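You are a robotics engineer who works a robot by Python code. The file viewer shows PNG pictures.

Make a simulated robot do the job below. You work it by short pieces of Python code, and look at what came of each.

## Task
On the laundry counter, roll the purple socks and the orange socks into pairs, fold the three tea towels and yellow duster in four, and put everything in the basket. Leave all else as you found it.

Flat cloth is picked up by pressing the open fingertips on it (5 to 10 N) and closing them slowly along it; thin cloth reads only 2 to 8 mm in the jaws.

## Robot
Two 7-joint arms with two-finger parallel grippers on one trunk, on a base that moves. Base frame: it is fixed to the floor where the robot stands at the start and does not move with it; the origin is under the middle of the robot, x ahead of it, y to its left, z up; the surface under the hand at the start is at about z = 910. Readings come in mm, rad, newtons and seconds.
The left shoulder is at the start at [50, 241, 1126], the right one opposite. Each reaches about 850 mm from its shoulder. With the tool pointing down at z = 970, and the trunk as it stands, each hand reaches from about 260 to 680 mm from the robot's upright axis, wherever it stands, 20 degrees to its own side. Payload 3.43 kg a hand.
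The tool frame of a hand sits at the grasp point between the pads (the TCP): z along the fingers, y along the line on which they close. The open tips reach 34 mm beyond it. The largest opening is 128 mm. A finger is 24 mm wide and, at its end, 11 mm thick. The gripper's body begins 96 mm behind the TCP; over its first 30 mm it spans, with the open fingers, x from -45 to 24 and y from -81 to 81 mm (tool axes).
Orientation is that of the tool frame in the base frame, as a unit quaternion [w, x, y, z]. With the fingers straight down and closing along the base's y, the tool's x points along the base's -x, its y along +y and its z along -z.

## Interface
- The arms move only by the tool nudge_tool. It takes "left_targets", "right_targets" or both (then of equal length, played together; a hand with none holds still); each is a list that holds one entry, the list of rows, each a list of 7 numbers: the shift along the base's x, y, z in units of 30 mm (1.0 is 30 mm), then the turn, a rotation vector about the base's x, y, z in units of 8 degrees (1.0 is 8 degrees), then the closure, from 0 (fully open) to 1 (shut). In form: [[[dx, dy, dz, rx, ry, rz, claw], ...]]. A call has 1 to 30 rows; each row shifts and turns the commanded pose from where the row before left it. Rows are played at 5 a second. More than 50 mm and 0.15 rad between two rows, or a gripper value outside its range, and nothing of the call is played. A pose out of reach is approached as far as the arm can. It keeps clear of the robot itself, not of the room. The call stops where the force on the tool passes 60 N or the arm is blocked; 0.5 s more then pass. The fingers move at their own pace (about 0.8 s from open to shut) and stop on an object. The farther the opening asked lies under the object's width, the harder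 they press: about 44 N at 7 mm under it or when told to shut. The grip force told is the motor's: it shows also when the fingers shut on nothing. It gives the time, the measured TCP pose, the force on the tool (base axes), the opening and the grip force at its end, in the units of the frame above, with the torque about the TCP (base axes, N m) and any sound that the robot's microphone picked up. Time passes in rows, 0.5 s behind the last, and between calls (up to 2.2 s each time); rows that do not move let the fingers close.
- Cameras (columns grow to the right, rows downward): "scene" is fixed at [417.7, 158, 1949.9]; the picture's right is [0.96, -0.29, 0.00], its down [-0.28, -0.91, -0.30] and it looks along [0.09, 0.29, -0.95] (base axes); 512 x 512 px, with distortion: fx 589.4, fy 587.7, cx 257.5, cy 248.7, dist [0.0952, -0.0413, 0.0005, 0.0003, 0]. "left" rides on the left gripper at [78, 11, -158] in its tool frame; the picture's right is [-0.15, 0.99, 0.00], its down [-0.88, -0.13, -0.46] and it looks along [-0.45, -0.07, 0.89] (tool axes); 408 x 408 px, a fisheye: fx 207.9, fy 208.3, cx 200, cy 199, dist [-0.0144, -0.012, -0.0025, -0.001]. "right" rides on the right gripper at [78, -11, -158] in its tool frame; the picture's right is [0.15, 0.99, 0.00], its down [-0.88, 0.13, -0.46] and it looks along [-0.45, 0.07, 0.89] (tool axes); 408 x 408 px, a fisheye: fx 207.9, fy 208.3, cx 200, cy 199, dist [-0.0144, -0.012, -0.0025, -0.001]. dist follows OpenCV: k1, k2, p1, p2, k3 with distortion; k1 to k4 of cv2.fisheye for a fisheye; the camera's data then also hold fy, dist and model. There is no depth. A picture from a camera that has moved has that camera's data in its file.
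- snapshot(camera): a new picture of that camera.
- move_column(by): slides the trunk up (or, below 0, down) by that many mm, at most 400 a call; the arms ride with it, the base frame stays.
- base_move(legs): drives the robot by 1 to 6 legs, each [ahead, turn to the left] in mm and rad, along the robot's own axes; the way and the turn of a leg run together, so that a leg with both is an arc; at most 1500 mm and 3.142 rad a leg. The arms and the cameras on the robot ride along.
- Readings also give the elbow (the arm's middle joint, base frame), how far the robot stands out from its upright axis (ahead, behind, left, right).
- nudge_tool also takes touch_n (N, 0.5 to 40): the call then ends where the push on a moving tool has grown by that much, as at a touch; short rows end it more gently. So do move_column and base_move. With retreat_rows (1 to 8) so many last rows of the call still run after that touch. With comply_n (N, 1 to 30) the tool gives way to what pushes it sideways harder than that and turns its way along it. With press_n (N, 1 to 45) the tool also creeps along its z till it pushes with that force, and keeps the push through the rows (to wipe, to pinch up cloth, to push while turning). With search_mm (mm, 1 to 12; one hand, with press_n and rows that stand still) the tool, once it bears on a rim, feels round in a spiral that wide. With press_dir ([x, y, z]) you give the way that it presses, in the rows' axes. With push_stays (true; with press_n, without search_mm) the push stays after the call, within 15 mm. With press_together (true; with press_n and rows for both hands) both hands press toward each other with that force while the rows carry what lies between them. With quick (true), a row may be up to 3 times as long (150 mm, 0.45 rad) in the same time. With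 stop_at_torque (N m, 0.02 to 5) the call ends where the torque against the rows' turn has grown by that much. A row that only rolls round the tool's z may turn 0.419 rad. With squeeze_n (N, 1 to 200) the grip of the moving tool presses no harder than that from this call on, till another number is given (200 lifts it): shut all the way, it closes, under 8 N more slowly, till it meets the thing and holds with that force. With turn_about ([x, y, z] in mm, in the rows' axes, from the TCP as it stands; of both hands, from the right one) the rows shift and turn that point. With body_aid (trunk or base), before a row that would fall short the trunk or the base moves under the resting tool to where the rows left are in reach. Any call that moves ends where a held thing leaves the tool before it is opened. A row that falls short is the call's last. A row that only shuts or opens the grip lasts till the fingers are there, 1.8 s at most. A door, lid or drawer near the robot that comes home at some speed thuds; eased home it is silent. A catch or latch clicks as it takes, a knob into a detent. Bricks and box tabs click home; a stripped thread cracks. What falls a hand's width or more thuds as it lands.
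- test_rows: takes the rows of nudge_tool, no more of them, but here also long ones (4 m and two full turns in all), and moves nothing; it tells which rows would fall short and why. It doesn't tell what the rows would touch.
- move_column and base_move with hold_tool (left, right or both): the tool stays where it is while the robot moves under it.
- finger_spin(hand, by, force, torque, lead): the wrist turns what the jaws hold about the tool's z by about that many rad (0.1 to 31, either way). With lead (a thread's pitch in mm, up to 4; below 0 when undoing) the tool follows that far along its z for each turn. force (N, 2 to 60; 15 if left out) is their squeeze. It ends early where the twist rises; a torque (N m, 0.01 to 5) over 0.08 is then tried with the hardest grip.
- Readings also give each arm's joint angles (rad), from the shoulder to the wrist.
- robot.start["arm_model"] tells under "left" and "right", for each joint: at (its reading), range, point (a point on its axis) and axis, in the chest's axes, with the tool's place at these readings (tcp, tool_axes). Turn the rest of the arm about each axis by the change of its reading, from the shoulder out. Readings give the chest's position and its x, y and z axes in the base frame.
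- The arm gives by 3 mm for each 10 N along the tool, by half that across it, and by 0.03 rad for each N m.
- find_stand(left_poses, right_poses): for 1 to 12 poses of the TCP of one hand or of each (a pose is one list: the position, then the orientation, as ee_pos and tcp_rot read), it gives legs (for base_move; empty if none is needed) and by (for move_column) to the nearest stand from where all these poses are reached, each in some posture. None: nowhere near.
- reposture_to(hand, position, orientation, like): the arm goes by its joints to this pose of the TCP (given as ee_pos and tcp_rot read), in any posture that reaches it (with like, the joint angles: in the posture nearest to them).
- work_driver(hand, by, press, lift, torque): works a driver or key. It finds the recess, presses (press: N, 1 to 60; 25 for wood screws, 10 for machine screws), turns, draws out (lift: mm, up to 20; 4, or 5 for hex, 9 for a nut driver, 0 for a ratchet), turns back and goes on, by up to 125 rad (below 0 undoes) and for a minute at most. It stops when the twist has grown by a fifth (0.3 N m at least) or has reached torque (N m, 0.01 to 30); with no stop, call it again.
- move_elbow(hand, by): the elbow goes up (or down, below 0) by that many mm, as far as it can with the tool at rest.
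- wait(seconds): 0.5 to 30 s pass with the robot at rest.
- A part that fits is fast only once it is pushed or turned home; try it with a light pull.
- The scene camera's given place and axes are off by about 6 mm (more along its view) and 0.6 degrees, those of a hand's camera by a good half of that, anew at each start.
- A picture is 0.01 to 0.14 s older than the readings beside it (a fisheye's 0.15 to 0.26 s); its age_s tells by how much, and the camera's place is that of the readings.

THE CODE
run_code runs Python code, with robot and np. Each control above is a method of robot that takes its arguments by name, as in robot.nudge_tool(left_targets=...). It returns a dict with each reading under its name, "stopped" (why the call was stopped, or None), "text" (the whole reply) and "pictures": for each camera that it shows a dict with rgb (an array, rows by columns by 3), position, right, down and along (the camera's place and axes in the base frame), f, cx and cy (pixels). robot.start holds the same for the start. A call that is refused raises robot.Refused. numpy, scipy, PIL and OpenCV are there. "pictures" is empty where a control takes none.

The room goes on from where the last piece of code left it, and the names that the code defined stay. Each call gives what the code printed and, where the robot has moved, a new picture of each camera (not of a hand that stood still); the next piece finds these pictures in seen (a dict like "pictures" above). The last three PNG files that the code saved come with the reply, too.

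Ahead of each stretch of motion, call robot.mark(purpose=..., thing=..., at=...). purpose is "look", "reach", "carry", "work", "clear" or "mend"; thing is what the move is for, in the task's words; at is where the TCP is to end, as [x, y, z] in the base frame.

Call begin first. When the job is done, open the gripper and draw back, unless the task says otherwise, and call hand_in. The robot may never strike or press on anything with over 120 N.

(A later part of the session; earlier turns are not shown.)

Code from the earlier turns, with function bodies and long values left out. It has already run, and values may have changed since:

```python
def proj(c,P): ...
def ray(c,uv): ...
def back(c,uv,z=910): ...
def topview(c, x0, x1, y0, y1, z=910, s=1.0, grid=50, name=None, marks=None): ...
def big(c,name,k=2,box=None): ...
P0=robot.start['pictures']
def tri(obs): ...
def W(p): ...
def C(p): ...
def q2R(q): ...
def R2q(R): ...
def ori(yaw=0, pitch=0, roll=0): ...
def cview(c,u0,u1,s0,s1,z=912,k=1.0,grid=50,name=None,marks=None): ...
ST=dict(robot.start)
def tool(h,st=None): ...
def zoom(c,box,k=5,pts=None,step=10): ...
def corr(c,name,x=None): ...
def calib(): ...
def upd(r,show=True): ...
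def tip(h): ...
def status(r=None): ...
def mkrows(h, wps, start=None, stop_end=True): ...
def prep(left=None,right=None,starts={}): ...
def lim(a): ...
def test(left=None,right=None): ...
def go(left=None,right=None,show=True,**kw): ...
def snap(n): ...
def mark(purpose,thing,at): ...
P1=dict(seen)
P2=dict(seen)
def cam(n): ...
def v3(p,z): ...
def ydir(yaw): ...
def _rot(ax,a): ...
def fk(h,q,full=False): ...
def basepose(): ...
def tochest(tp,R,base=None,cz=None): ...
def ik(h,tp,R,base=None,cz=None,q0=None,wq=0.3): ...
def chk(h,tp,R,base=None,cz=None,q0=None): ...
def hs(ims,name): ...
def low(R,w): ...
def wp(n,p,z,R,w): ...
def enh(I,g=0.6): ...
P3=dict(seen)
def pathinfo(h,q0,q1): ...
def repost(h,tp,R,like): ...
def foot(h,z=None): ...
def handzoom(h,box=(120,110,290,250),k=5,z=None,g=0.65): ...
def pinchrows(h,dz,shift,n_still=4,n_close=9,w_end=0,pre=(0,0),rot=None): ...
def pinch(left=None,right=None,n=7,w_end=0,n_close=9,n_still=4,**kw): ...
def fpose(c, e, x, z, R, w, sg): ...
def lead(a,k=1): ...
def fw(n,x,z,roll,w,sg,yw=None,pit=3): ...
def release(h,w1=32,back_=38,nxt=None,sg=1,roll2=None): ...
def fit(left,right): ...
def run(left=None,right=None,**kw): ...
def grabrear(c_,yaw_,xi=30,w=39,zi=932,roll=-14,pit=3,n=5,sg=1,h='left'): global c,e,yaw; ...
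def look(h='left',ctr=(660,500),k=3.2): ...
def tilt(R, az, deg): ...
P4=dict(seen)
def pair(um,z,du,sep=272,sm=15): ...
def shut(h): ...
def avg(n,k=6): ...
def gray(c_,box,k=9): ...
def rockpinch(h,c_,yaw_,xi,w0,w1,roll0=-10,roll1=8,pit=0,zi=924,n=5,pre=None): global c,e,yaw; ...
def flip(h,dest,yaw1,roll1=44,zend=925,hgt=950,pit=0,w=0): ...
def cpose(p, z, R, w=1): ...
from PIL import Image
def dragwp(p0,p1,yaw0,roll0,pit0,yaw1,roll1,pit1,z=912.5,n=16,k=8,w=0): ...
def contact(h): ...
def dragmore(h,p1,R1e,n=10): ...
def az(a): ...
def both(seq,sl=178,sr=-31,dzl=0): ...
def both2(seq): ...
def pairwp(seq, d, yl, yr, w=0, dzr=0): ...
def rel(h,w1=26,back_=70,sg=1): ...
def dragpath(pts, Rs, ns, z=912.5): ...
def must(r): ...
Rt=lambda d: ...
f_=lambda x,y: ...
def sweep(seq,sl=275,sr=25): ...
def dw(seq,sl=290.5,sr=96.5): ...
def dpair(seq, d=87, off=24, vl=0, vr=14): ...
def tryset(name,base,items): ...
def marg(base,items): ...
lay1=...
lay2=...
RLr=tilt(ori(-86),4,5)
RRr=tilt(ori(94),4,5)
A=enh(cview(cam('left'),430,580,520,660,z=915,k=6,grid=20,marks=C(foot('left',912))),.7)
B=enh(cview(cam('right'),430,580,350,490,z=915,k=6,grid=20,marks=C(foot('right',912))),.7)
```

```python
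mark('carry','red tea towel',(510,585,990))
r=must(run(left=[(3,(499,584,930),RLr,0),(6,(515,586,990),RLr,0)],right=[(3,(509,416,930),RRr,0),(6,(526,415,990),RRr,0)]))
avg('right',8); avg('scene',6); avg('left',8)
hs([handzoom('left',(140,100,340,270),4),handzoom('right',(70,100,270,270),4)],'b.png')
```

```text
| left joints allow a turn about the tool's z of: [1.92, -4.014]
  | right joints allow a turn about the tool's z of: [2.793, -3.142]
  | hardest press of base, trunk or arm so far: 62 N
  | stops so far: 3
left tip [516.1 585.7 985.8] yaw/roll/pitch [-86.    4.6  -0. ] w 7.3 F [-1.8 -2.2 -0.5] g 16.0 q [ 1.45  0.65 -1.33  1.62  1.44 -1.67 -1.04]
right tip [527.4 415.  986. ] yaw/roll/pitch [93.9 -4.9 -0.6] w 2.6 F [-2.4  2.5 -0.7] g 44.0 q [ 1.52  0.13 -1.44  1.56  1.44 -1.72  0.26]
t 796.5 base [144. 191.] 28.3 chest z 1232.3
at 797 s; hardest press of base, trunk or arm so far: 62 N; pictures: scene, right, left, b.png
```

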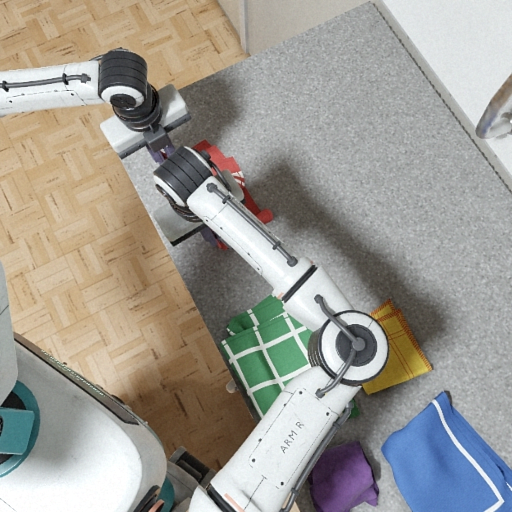

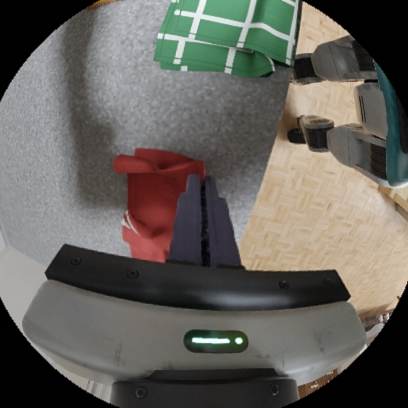

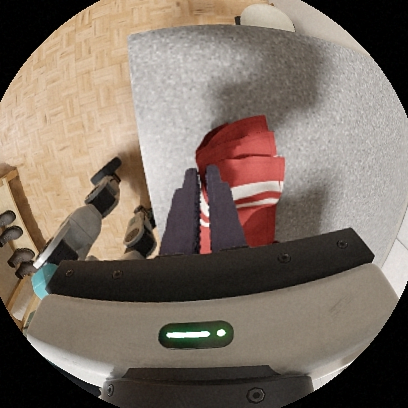

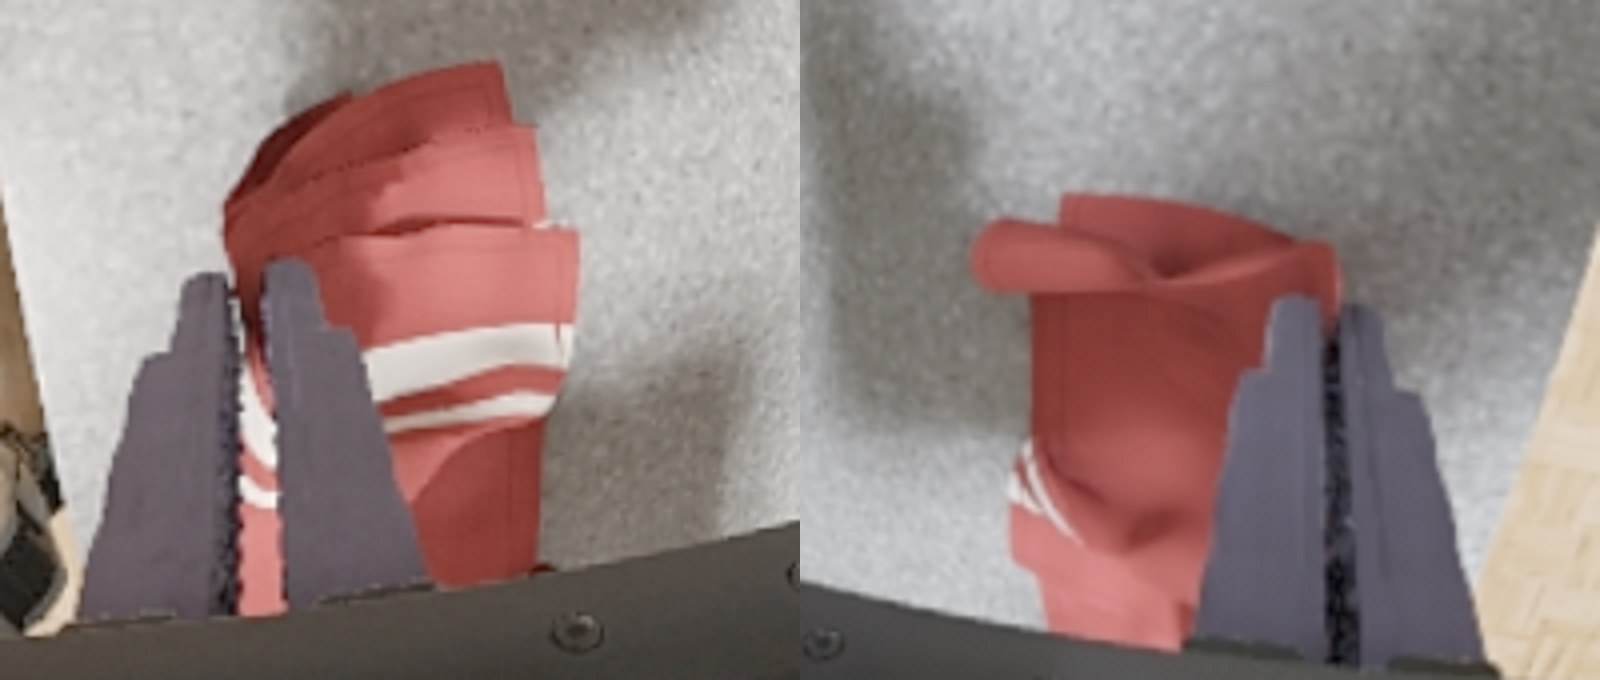

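```python
d=168
Lw,Rw=pairwp([(7,545,497,1075,97,10,6),(5,553,470,1130,115,20,10),(5,552,430,1160,136,30,14)],d,-180,0)
mark('carry','red tea towel',Lw[-1][1])
r=must(run(left=Lw,right=Rw))
avg('right',8); avg('scene',6); avg('left',8)
hs([handzoom('left',(110,70,290,270),4),handzoom('right',(110,70,290,270),4)],'b.png')
print(ST['text'][-900:])
```

```text
| left joints allow a turn about the tool's z of: [2.967, -2.967]
  | right joints allow a turn about the tool's z of: [3.665, -2.269]
  | hardest press of base, trunk or arm so far: 62 N
  | stops so far: 3
left tip [ 490.8  489.3 1159.5] yaw/roll/pitch [-43.4  13.5   3.9] w 7.0 F [-1.6  0.8 -0.8] g 15.4 q [ 1.96  0.52 -1.41  1.81  1.74 -1.78  0.06]
right tip [ 611.4  371.2 1159.8] yaw/roll/pitch [136.4 -13.7  -4.2] w 2.6 F [ 0.1  1.4 -0.3] g 43.9 q [ 1.87  0.35 -1.36  1.56  1.62 -1.8  -0.66]
t 800.4 base [144. 191.] 28.3 chest z 1231.7
width: 7.0
left_gripper_force: 15.4
left_joint angles: [1.955, 0.518, -1.407, 1.81, 1.745, -1.775, 0.059]
left_elbow: [106.0, 701.0, 1339.0]
right_ee_pos: [522.9, 475.6, 1192.8]
right_tcp_rot: [-0.104, 0.951, -0.283, 0.068]
right_wrist_force: [-0.2, 1.4, -0.3]
right_moment: [-0.33, 0.03, -0.29]
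right_grip_width: 2.6
right_gripper_force: 43.9
right_joint angles: [1.874, 0.353, -1.36, 1.56, 1.625, -1.796, -0.658]
right_elbow: [572.0, 168.0, 1325.0]
left joints allow a turn about the tool's z of: [2.967, -2.967]
right joints allow a turn about the tool's z of: [3.665, -2.269]
trunk travel left (down, up): [-404.0, -3.0]
robot x, y, heading: [104.8, 215.3, 0.686]
stands out: [530.0, 280.0, 440.0, 390.0]
chest position: [105.4, 213.9, 1231.7]
chest axes: [[0.7753, 0.6316, 0.0], [-0.6316, 0.7753, -0.0002], [-0.0001, 0.0001, 1.0]]
hardest press of base, trunk or arm so far: 62 N
stops so far: 3
at 801 s; hardest press of base, trunk or arm so far: 62 N; pictures: scene, right, left, b.png
```

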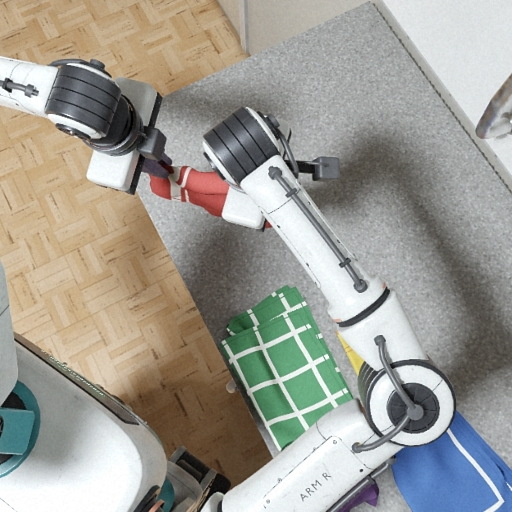

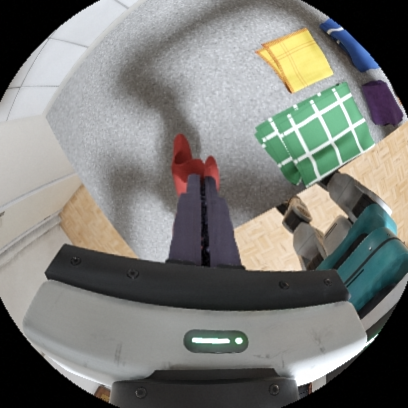

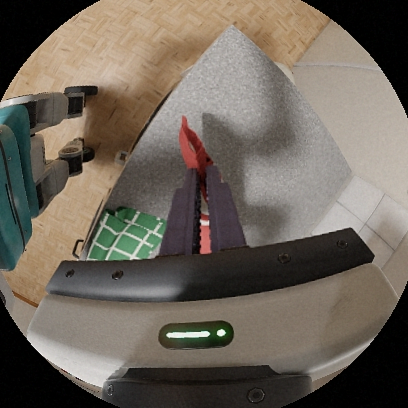

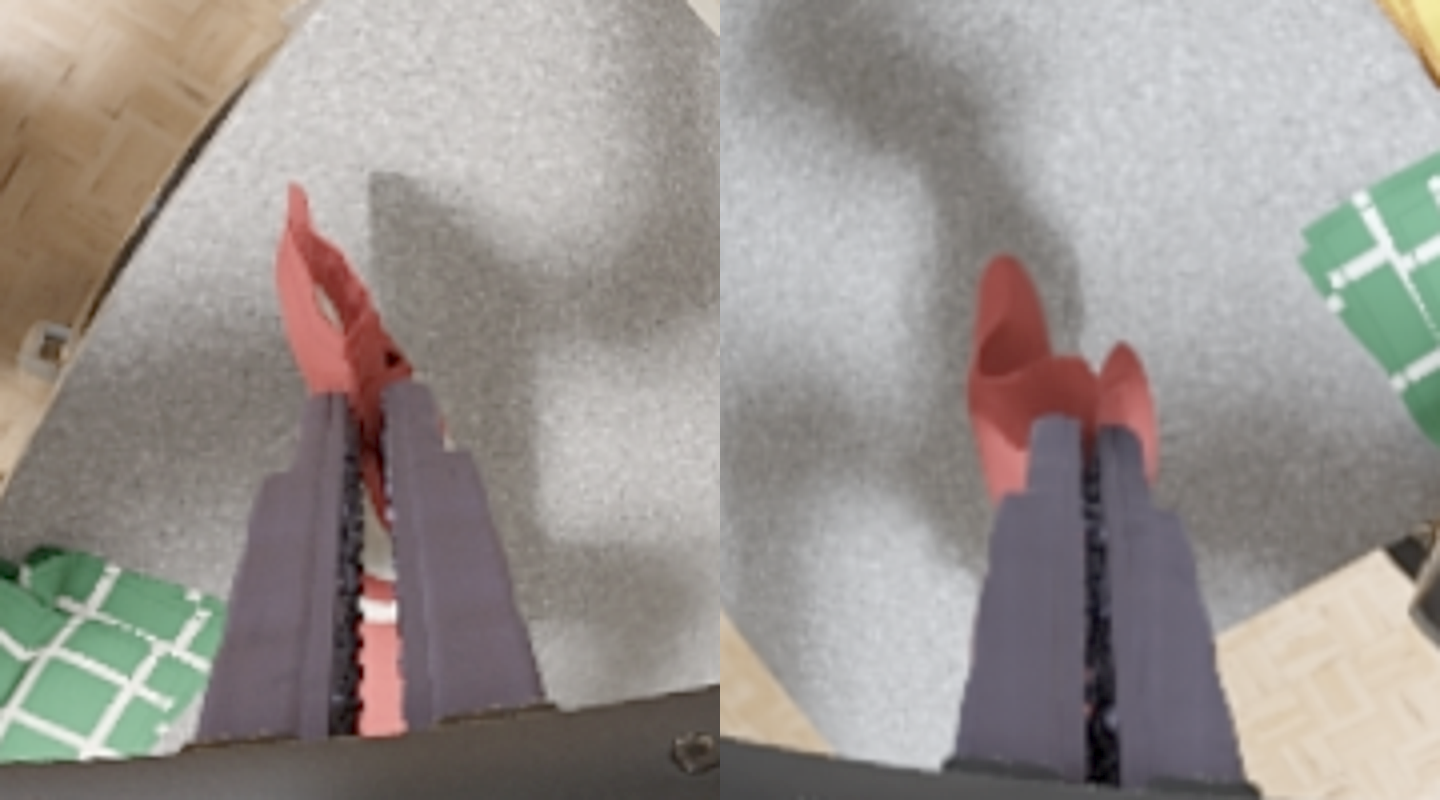

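```python
ims=[]
for P in (P0,P1,P2,P3,P4):
    try:
        c_=P['right'] if 'right' in P else P['pictures']['right']
        print(C(np.array(c_['position'])).round(0))
        ims.append(Image.fromarray(c_['rgb']).resize((612,612),Image.BICUBIC))
    except Exception as e: print('x',e)
hs(ims[:3],'a.png')
if len(ims)>3: hs(ims[3:],'b.png')
```

```text
[ 360.  -41. 1284.]
[ 321.  507. 1284.]
[ 505.  217. 1283.]
[ 552.  120. 1135.]
[ 743. -119. 1242.]
at 801 s; hardest press of base, trunk or arm so far: 62 N; pictures: a.png, b.png
```

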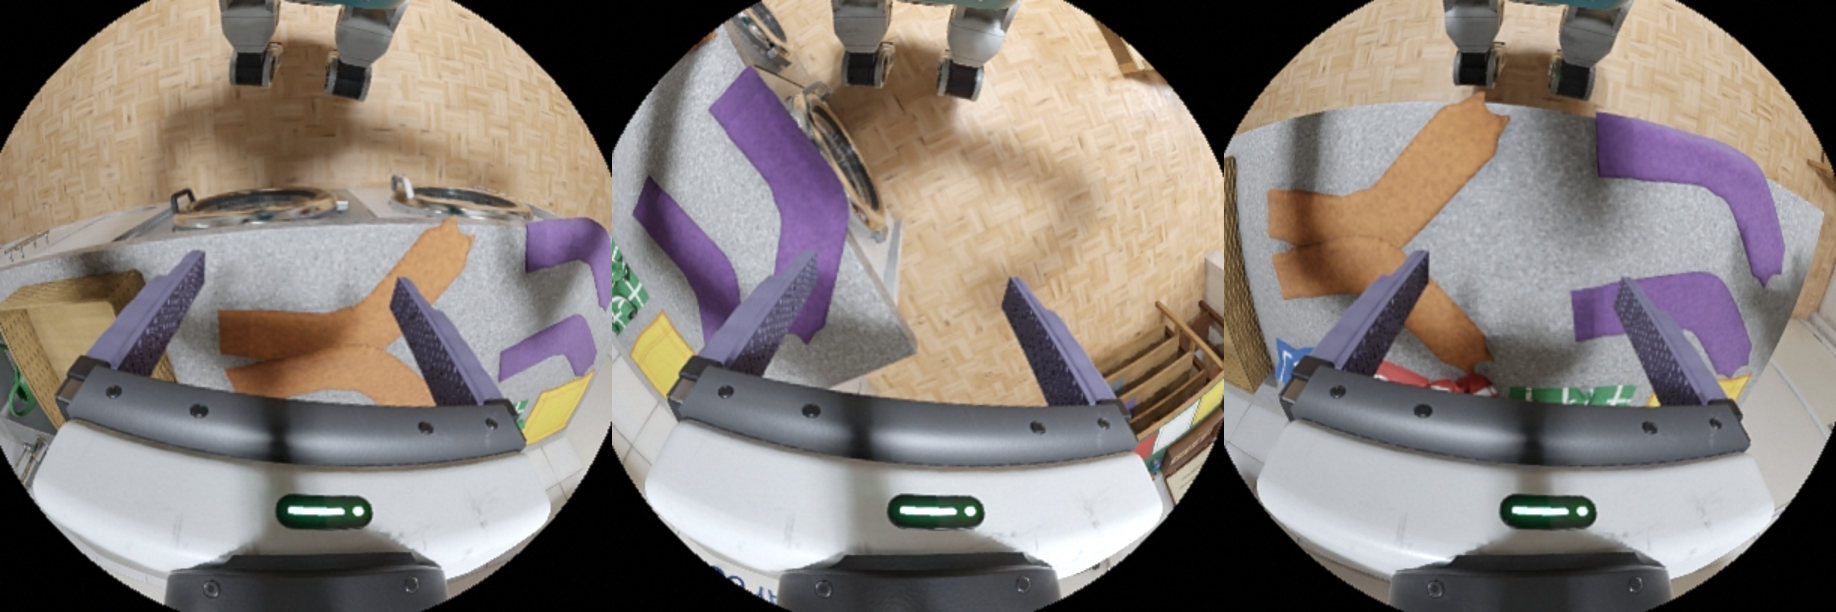

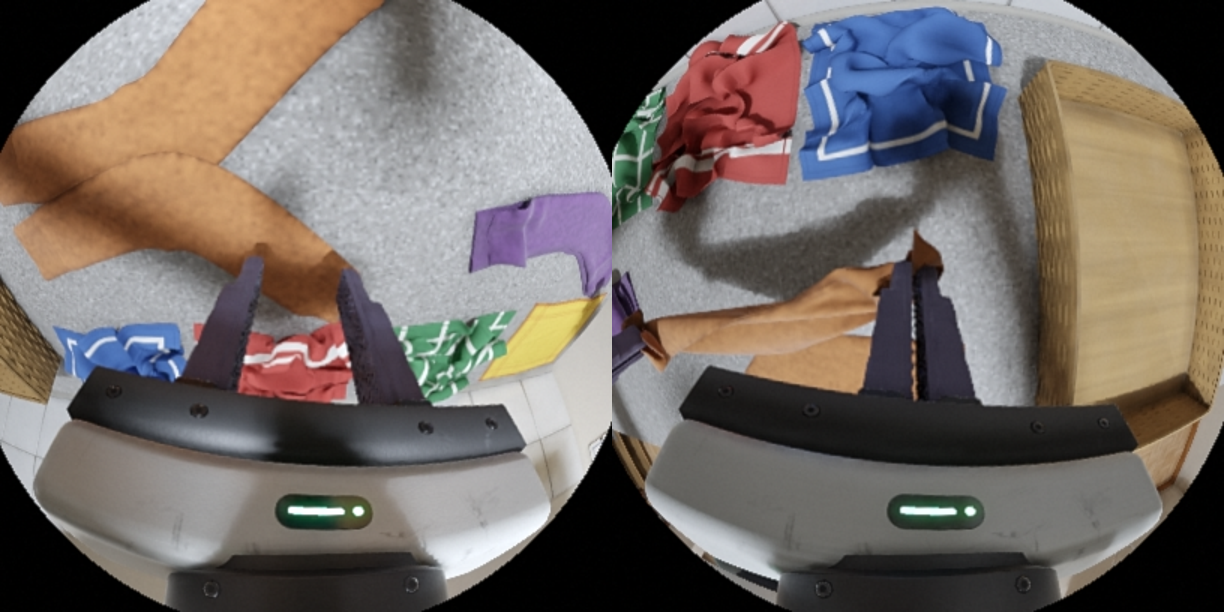

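```python
c0=corr(P0['right'] if 'right' in P0 else P0['pictures']['right'],'right')
zoom(c0,(100,105,240,165),12,step=10).save('a.png')
for px in ((163,124.5),(140,126),(190,125),(116,128)):
    print(px,[C(back(c0,np.array(px,float),z_)).round(0).tolist() for z_ in (280,480,680)])
c4=corr(P4['right'] if 'right' in P4 else P4['pictures']['right'],'right')
hs([enh(cview(c4,450,1000,-640,-200,z=997,k=1.8,grid=50),.8),enh(cview(c4,450,1000,-640,-200,z=916,k=1.8,grid=50),.8)],'b.png')
```

```text
(163, 124.5) [[[460.0, -220.0, 280.0]], [[439.0, -184.0, 480.0]], [[419.0, -148.0, 680.0]]]
(140, 126) [[[455.0, -335.0, 280.0]], [[436.0, -276.0, 480.0]], [[416.0, -218.0, 680.0]]]
(190, 125) [[[472.0, -90.0, 280.0]], [[449.0, -81.0, 480.0]], [[426.0, -71.0, 680.0]]]
(116, 128) [[[449.0, -464.0, 280.0]], [[430.0, -380.0, 480.0]], [[412.0, -295.0, 680.0]]]
at 801 s; hardest press of base, trunk or arm so far: 62 N; pictures: a.png, b.png
```

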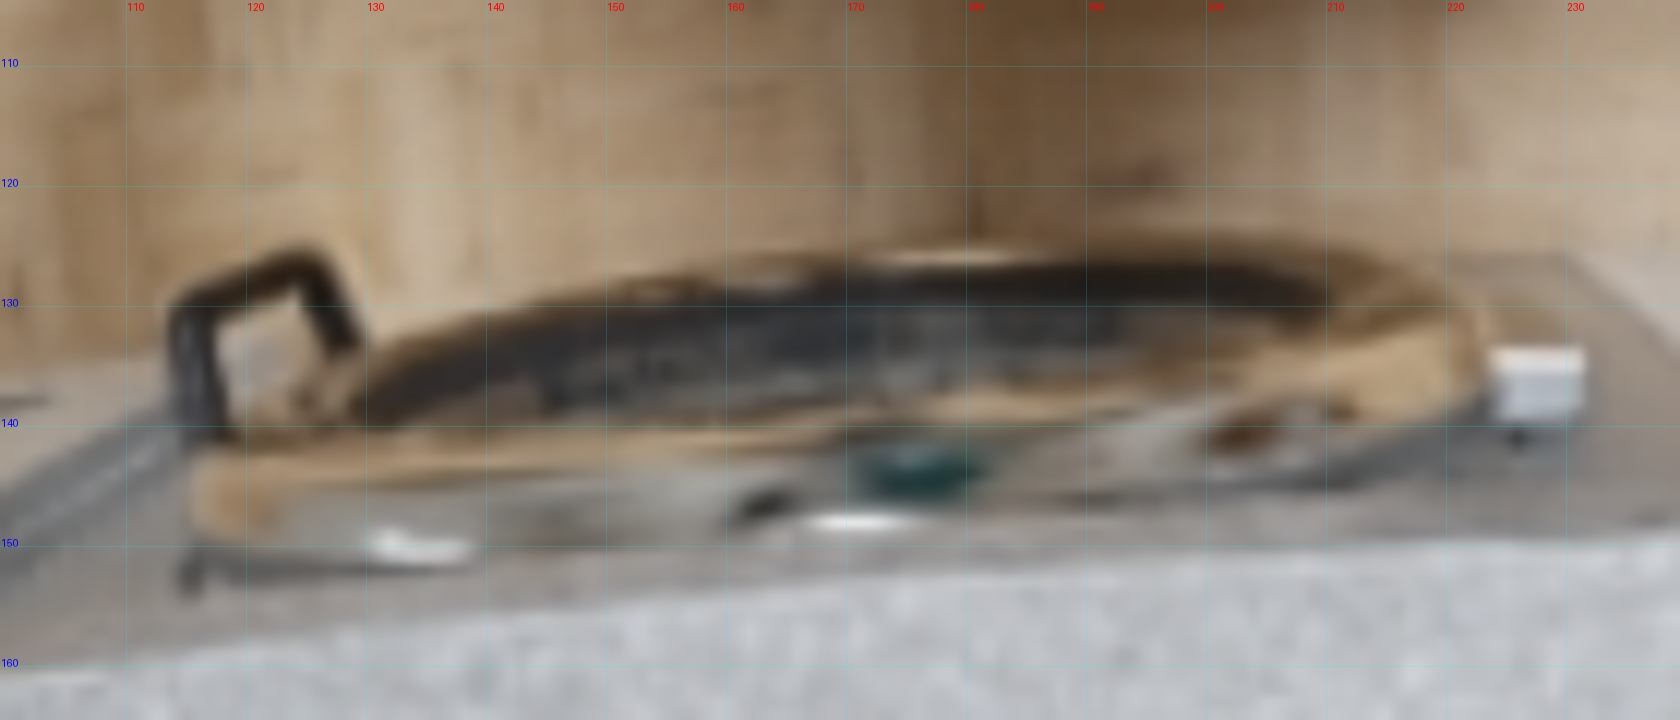

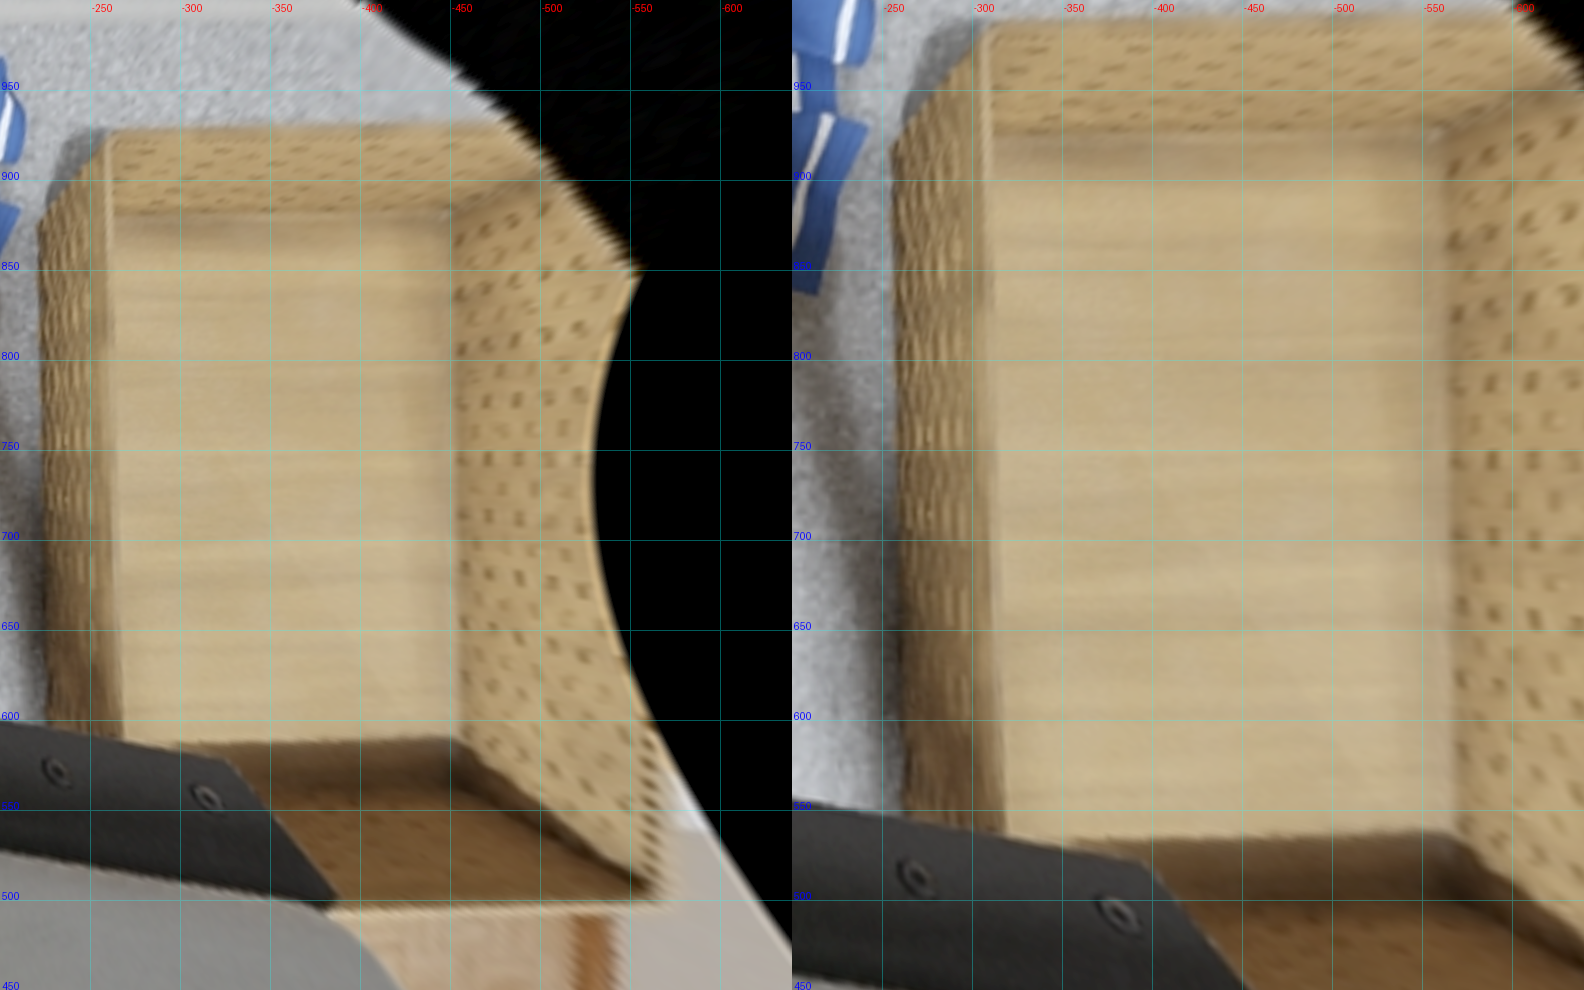

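```python
mark('carry','red tea towel',(560,-280,1160))
r=must(upd(robot.base_move(legs=[[-45,float(np.radians(-35))],[0,float(np.radians(-74.3))]]),show=False))
b=basepose(); print(b)
dv=np.array([154,-165])-np.array(b[:2]); want=np.degrees(np.arctan2(dv[1],dv[0])); print(want,np.linalg.norm(dv))
dd=float(np.linalg.norm(dv)); turn=2*(want-b[2])
print('arc turn',turn)
if abs(turn)<12:
    r=must(upd(robot.base_move(legs=[[dd,float(np.radians(turn))],[0,float(np.radians(-24-b[2]-turn))]])))
avg('right',6); avg('left',6)
hs([Image.fromarray(cam(h)['rgb']).resize((816,816),Image.BICUBIC) for h in('left','right')],'b.png')
```

```text
(np.float64(102.59493075360884), np.float64(180.33726787234585), np.float64(-78.15065358933248))
-81.53342302434241 349.14224855460077
arc turn -6.765538870019867
  | hardest press of base, trunk or arm so far: 62 N
  | stops so far: 3
left tip [ 600.9 -244.1 1159. ] yaw/roll/pitch [-95.5  13.3   3.9] w 6.8 F [-0.7  1.2 -0.5] g 13.2 q [ 1.95  0.52 -1.4   1.81  1.74 -1.78  0.06]
right tip [ 581.5 -412.7 1159. ] yaw/roll/pitch [ 84.4 -13.6  -4. ] w 2.6 F [-0.4  1.8 -1.2] g 44.2 q [ 1.87  0.35 -1.36  1.56  1.62 -1.8  -0.66]
t 811.6 base [ 155. -154.] -24.0 chest z 1231.7
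at 813 s; hardest press of base, trunk or arm so far: 62 N; pictures: scene, right, left, b.png
```

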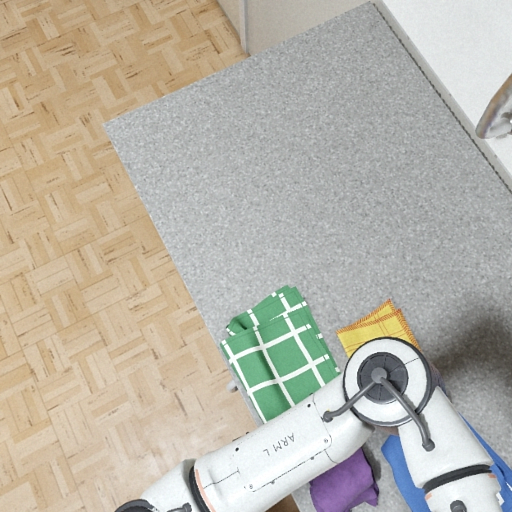

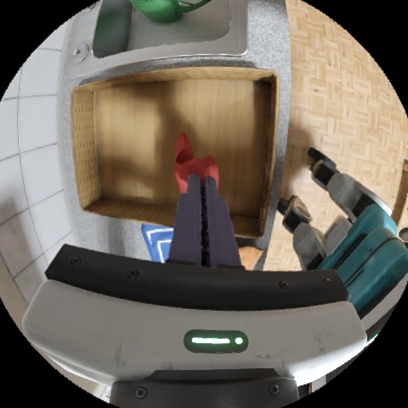

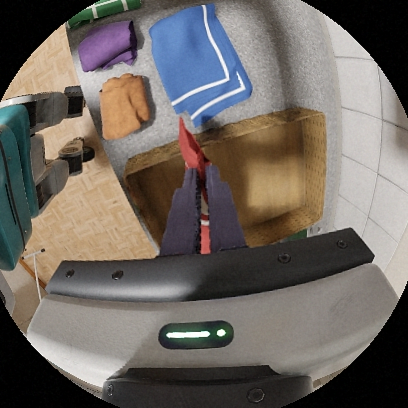

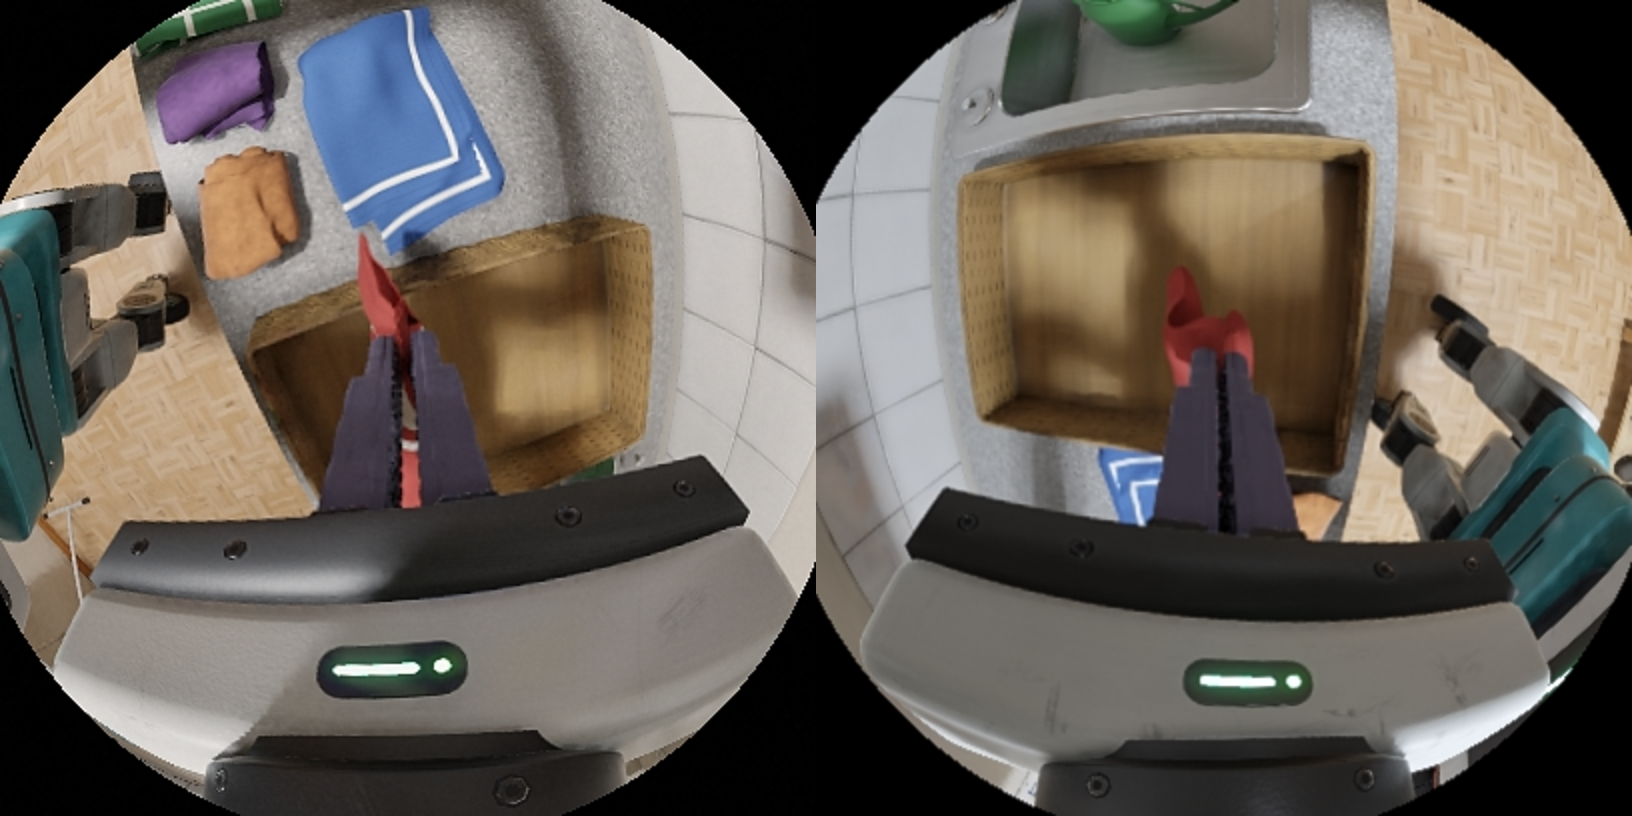

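```python
avg('right',10); avg('left',10)
hs([enh(cview(cam('left'),460,980,-620,-200,z=997,k=1.1,grid=50),.7),enh(cview(cam('right'),460,980,-620,-200,z=997,k=1.1,grid=50),.7),enh(cview(cam('left'),460,980,-620,-200,z=916,k=1.1,grid=50),.7),enh(cview(cam('right'),460,980,-620,-200,z=916,k=1.1,grid=50),.7)],'a.png')
enh(cview(cam('left'),440,840,-300,100,z=915,k=3,grid=50),.8).save('b.png')
cl,cr=cam('left'),cam('right')
for nm,a_,b_ in (('far-left rim',(325,113),(82,209)),('near-left rim',(124.5,175),(262,237)),('far-right rim',(322,218),(72,90))):
    try: print(nm,tri([cl,cr],[a_,b_]))
    except Exception as e: print(e)
```

```text
tri() takes 1 positional argument but 2 were given
tri() takes 1 positional argument but 2 were given
tri() takes 1 positional argument but 2 were given
at 813 s; hardest press of base, trunk or arm so far: 62 N; pictures: a.png, b.png
```

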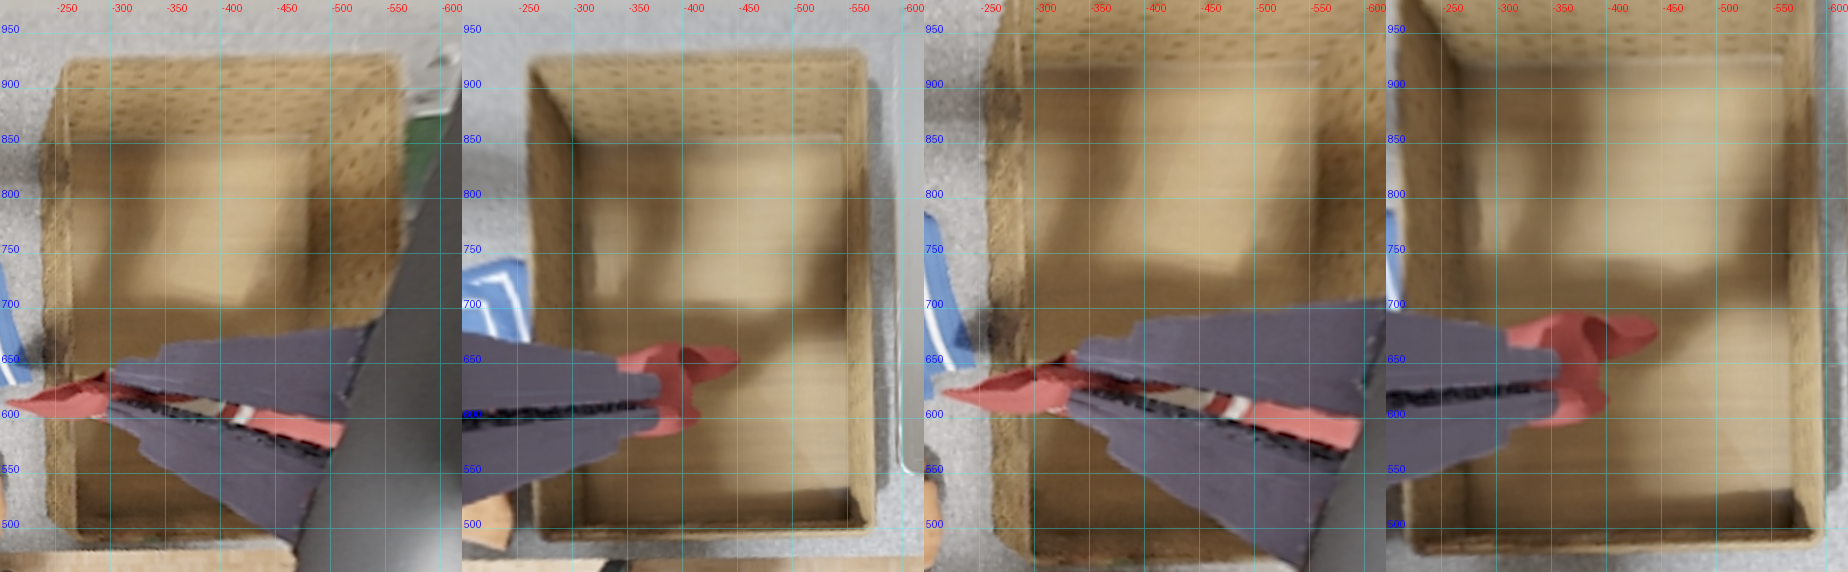

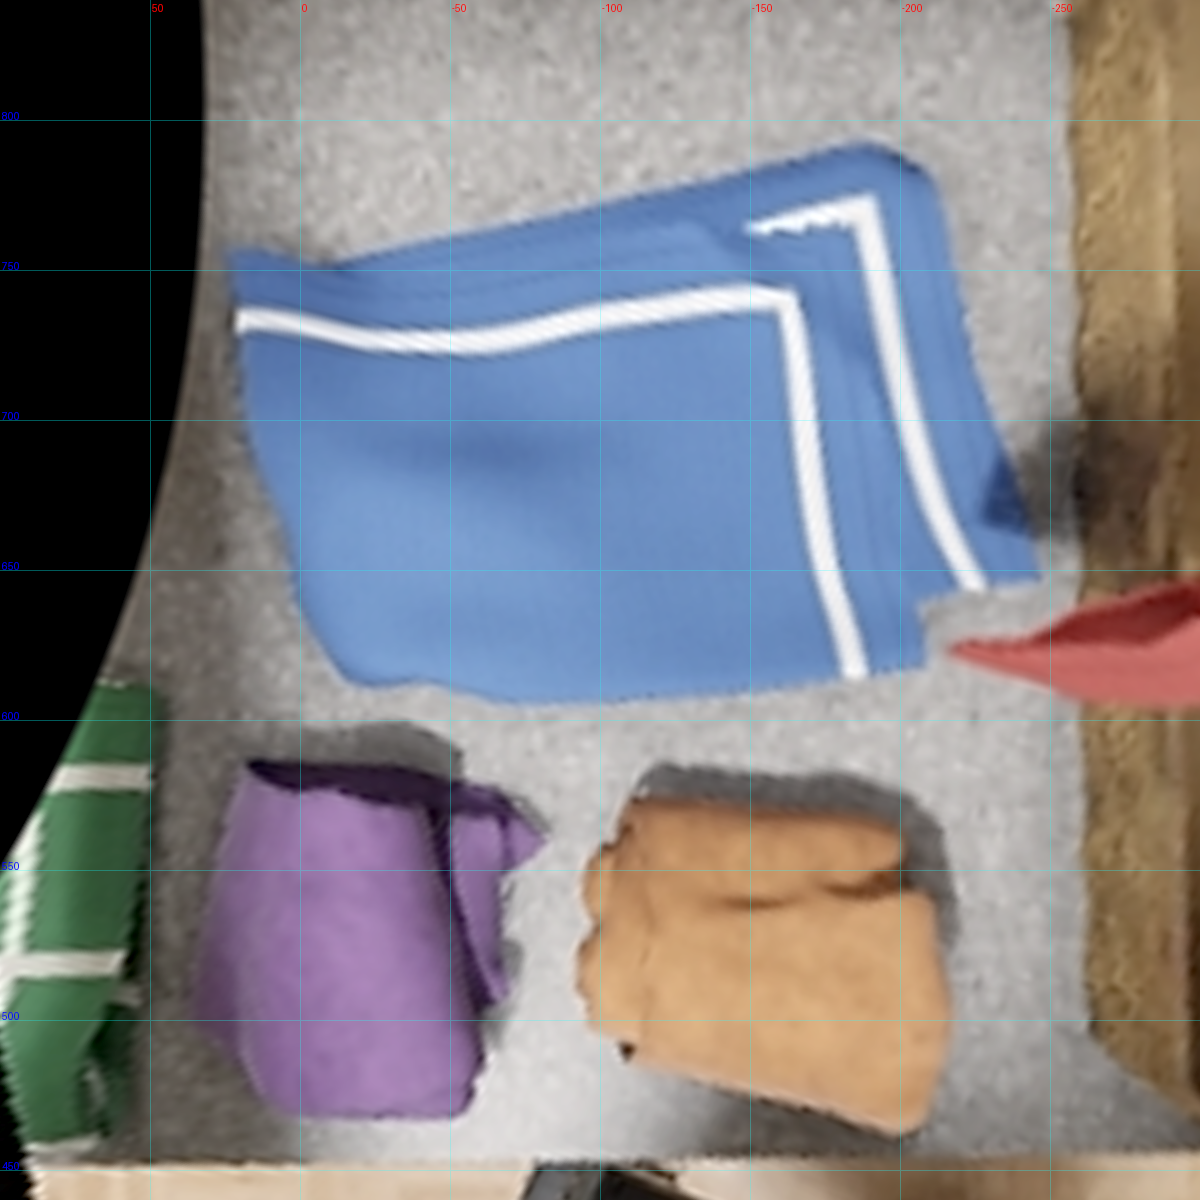

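```python
d=168
Lw,Rw=pairwp([(6,690,-412,1155,88,-10,18),(6,778,-425,1092,90,0,25)],d,-180,0)
mark('carry','red tea towel',(592,-341,927))
r=must(run(left=Lw,right=Rw,show=False))
avg('right',4); avg('left',4)
hs([handzoom('left',(60,40,360,300),3),handzoom('right',(40,40,340,300),3)],'b.png'); status()
```

```text
left tip [ 777.8 -340.4 1094.1] yaw/roll/pitch [-90.2  25.1   0.1] w 6.5 F [0.3 1.  0.5] g 12.3 q [ 1.81  0.15 -1.62  1.08  1.36 -1.57 -0.24]
right tip [ 778.3 -508.6 1095.5] yaw/roll/pitch [ 89.8 -24.9   0. ] w 2.6 F [-0.6 -0.7 -1.1] g 44.2 q [ 1.7   0.12 -1.39  0.7   1.43 -1.37 -1.4 ]
t 816.2 base [ 155. -154.] -24.0 chest z 1232.3
at 817 s; hardest press of base, trunk or arm so far: 62 N; pictures: scene, right, left, b.png
```

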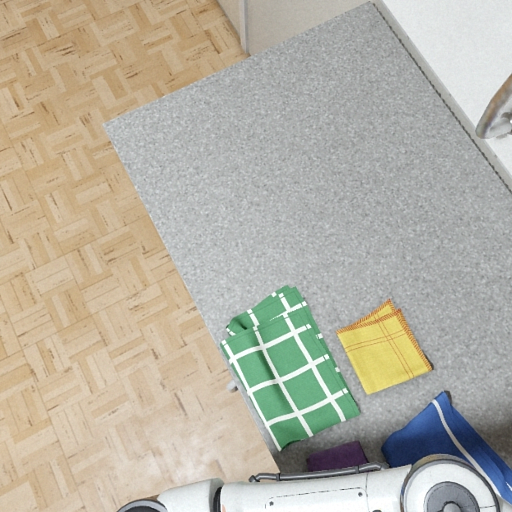

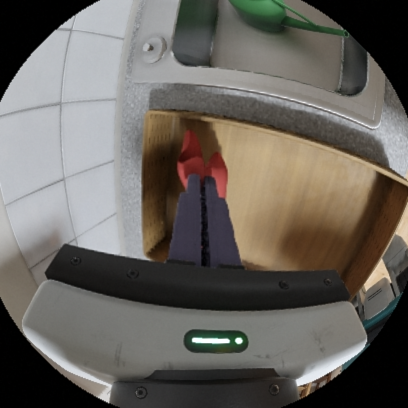

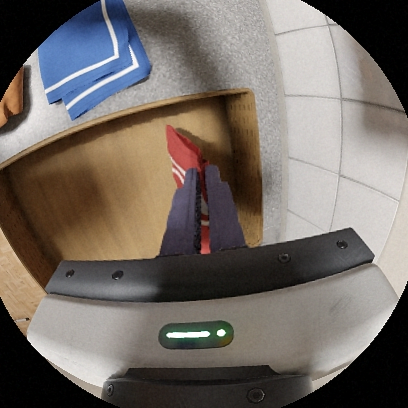

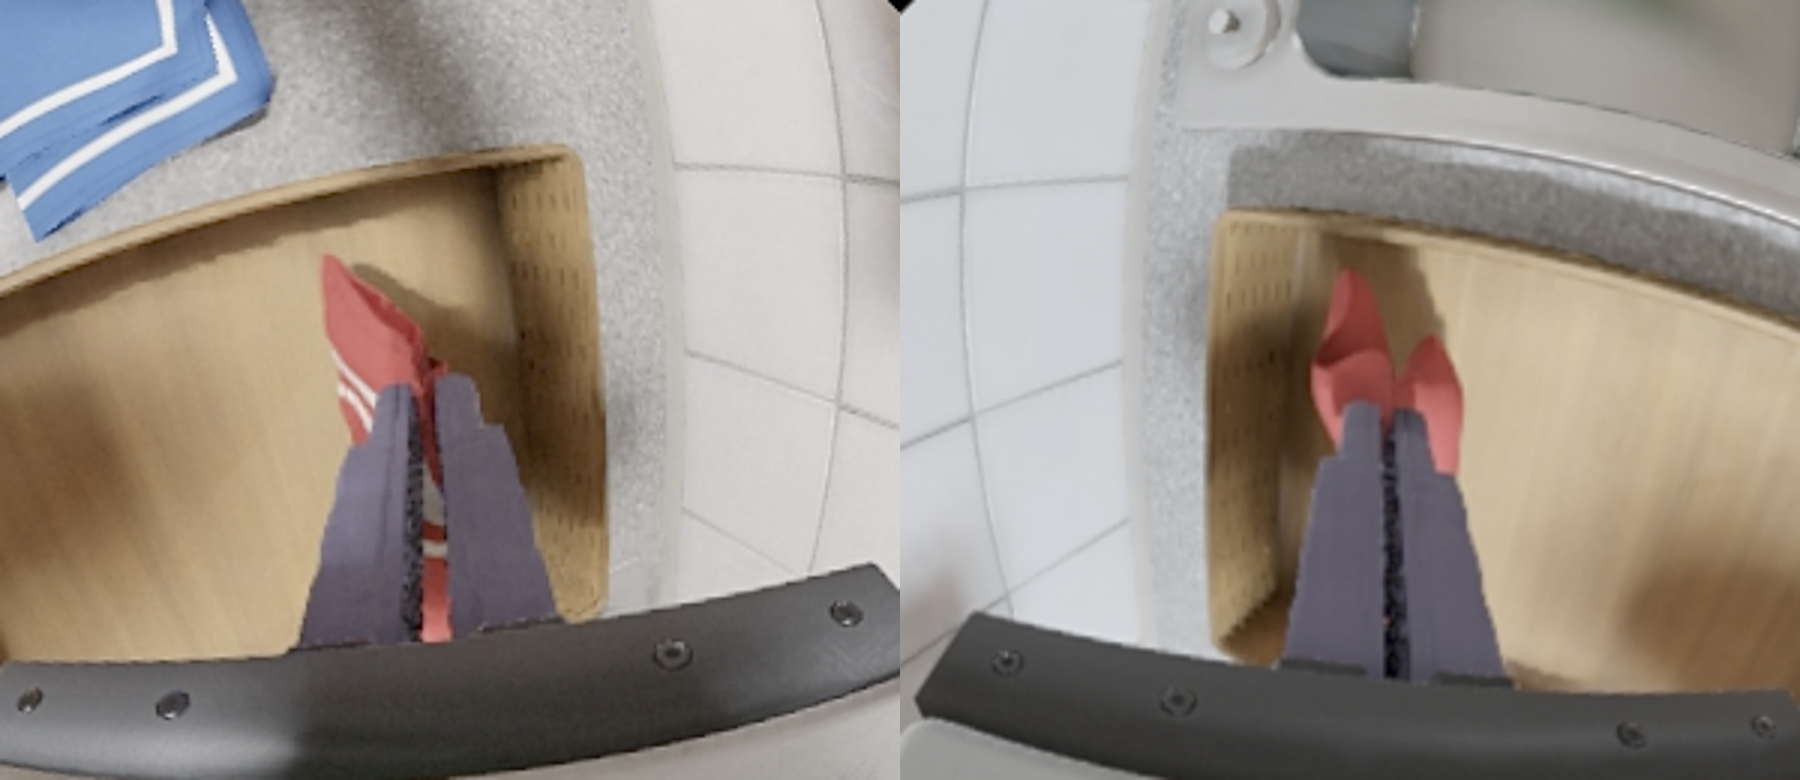

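```python
seq=[(3,765,-421,1062,90,0,25),(2,744,-420,1048,90,0,24),(3,702,-420,1032,90,0,23),(3,666,-420,1005,90,0,21),(3,637,-420,969,90,0,20),(3,615,-420,942,90,0,19),(4,593,-420,928,90,0,18)]
Lw,Rw=pairwp(seq,168,-180,0)
r=must(run(left=Lw,right=Rw))
avg('right',6); avg('left',6)
hs([handzoom('left',(120,70,370,280),3.6 and 4),handzoom('right',(50,80,280,290),4)],'b.png')
```

```text
| left joints allow a turn about the tool's z of: [3.316, -2.967]
  | right joints allow a turn about the tool's z of: [4.538, -2.094]
  | hardest press of base, trunk or arm so far: 62 N
  | stops so far: 3
left tip [ 593.  -336.   927.8] yaw/roll/pitch [-89.9  17.6   0.1] w 6.5 F [-0.9  1.   0.7] g 12.7 q [ 1.58  0.17 -1.74  1.66  1.28 -1.52  0.37]
right tip [ 593.3 -503.9  929.9] yaw/roll/pitch [ 90.1 -18.4  -0.2] w 2.9 F [0.4 0.3 3.2] g 44.1 q [ 1.43  0.69 -1.53  1.74  1.26 -1.28 -0.92]
t 821.4 base [ 155. -154.] -24.0 chest z 1232.3
at 821 s; hardest press of base, trunk or arm so far: 62 N; pictures: scene, right, left, b.png
```

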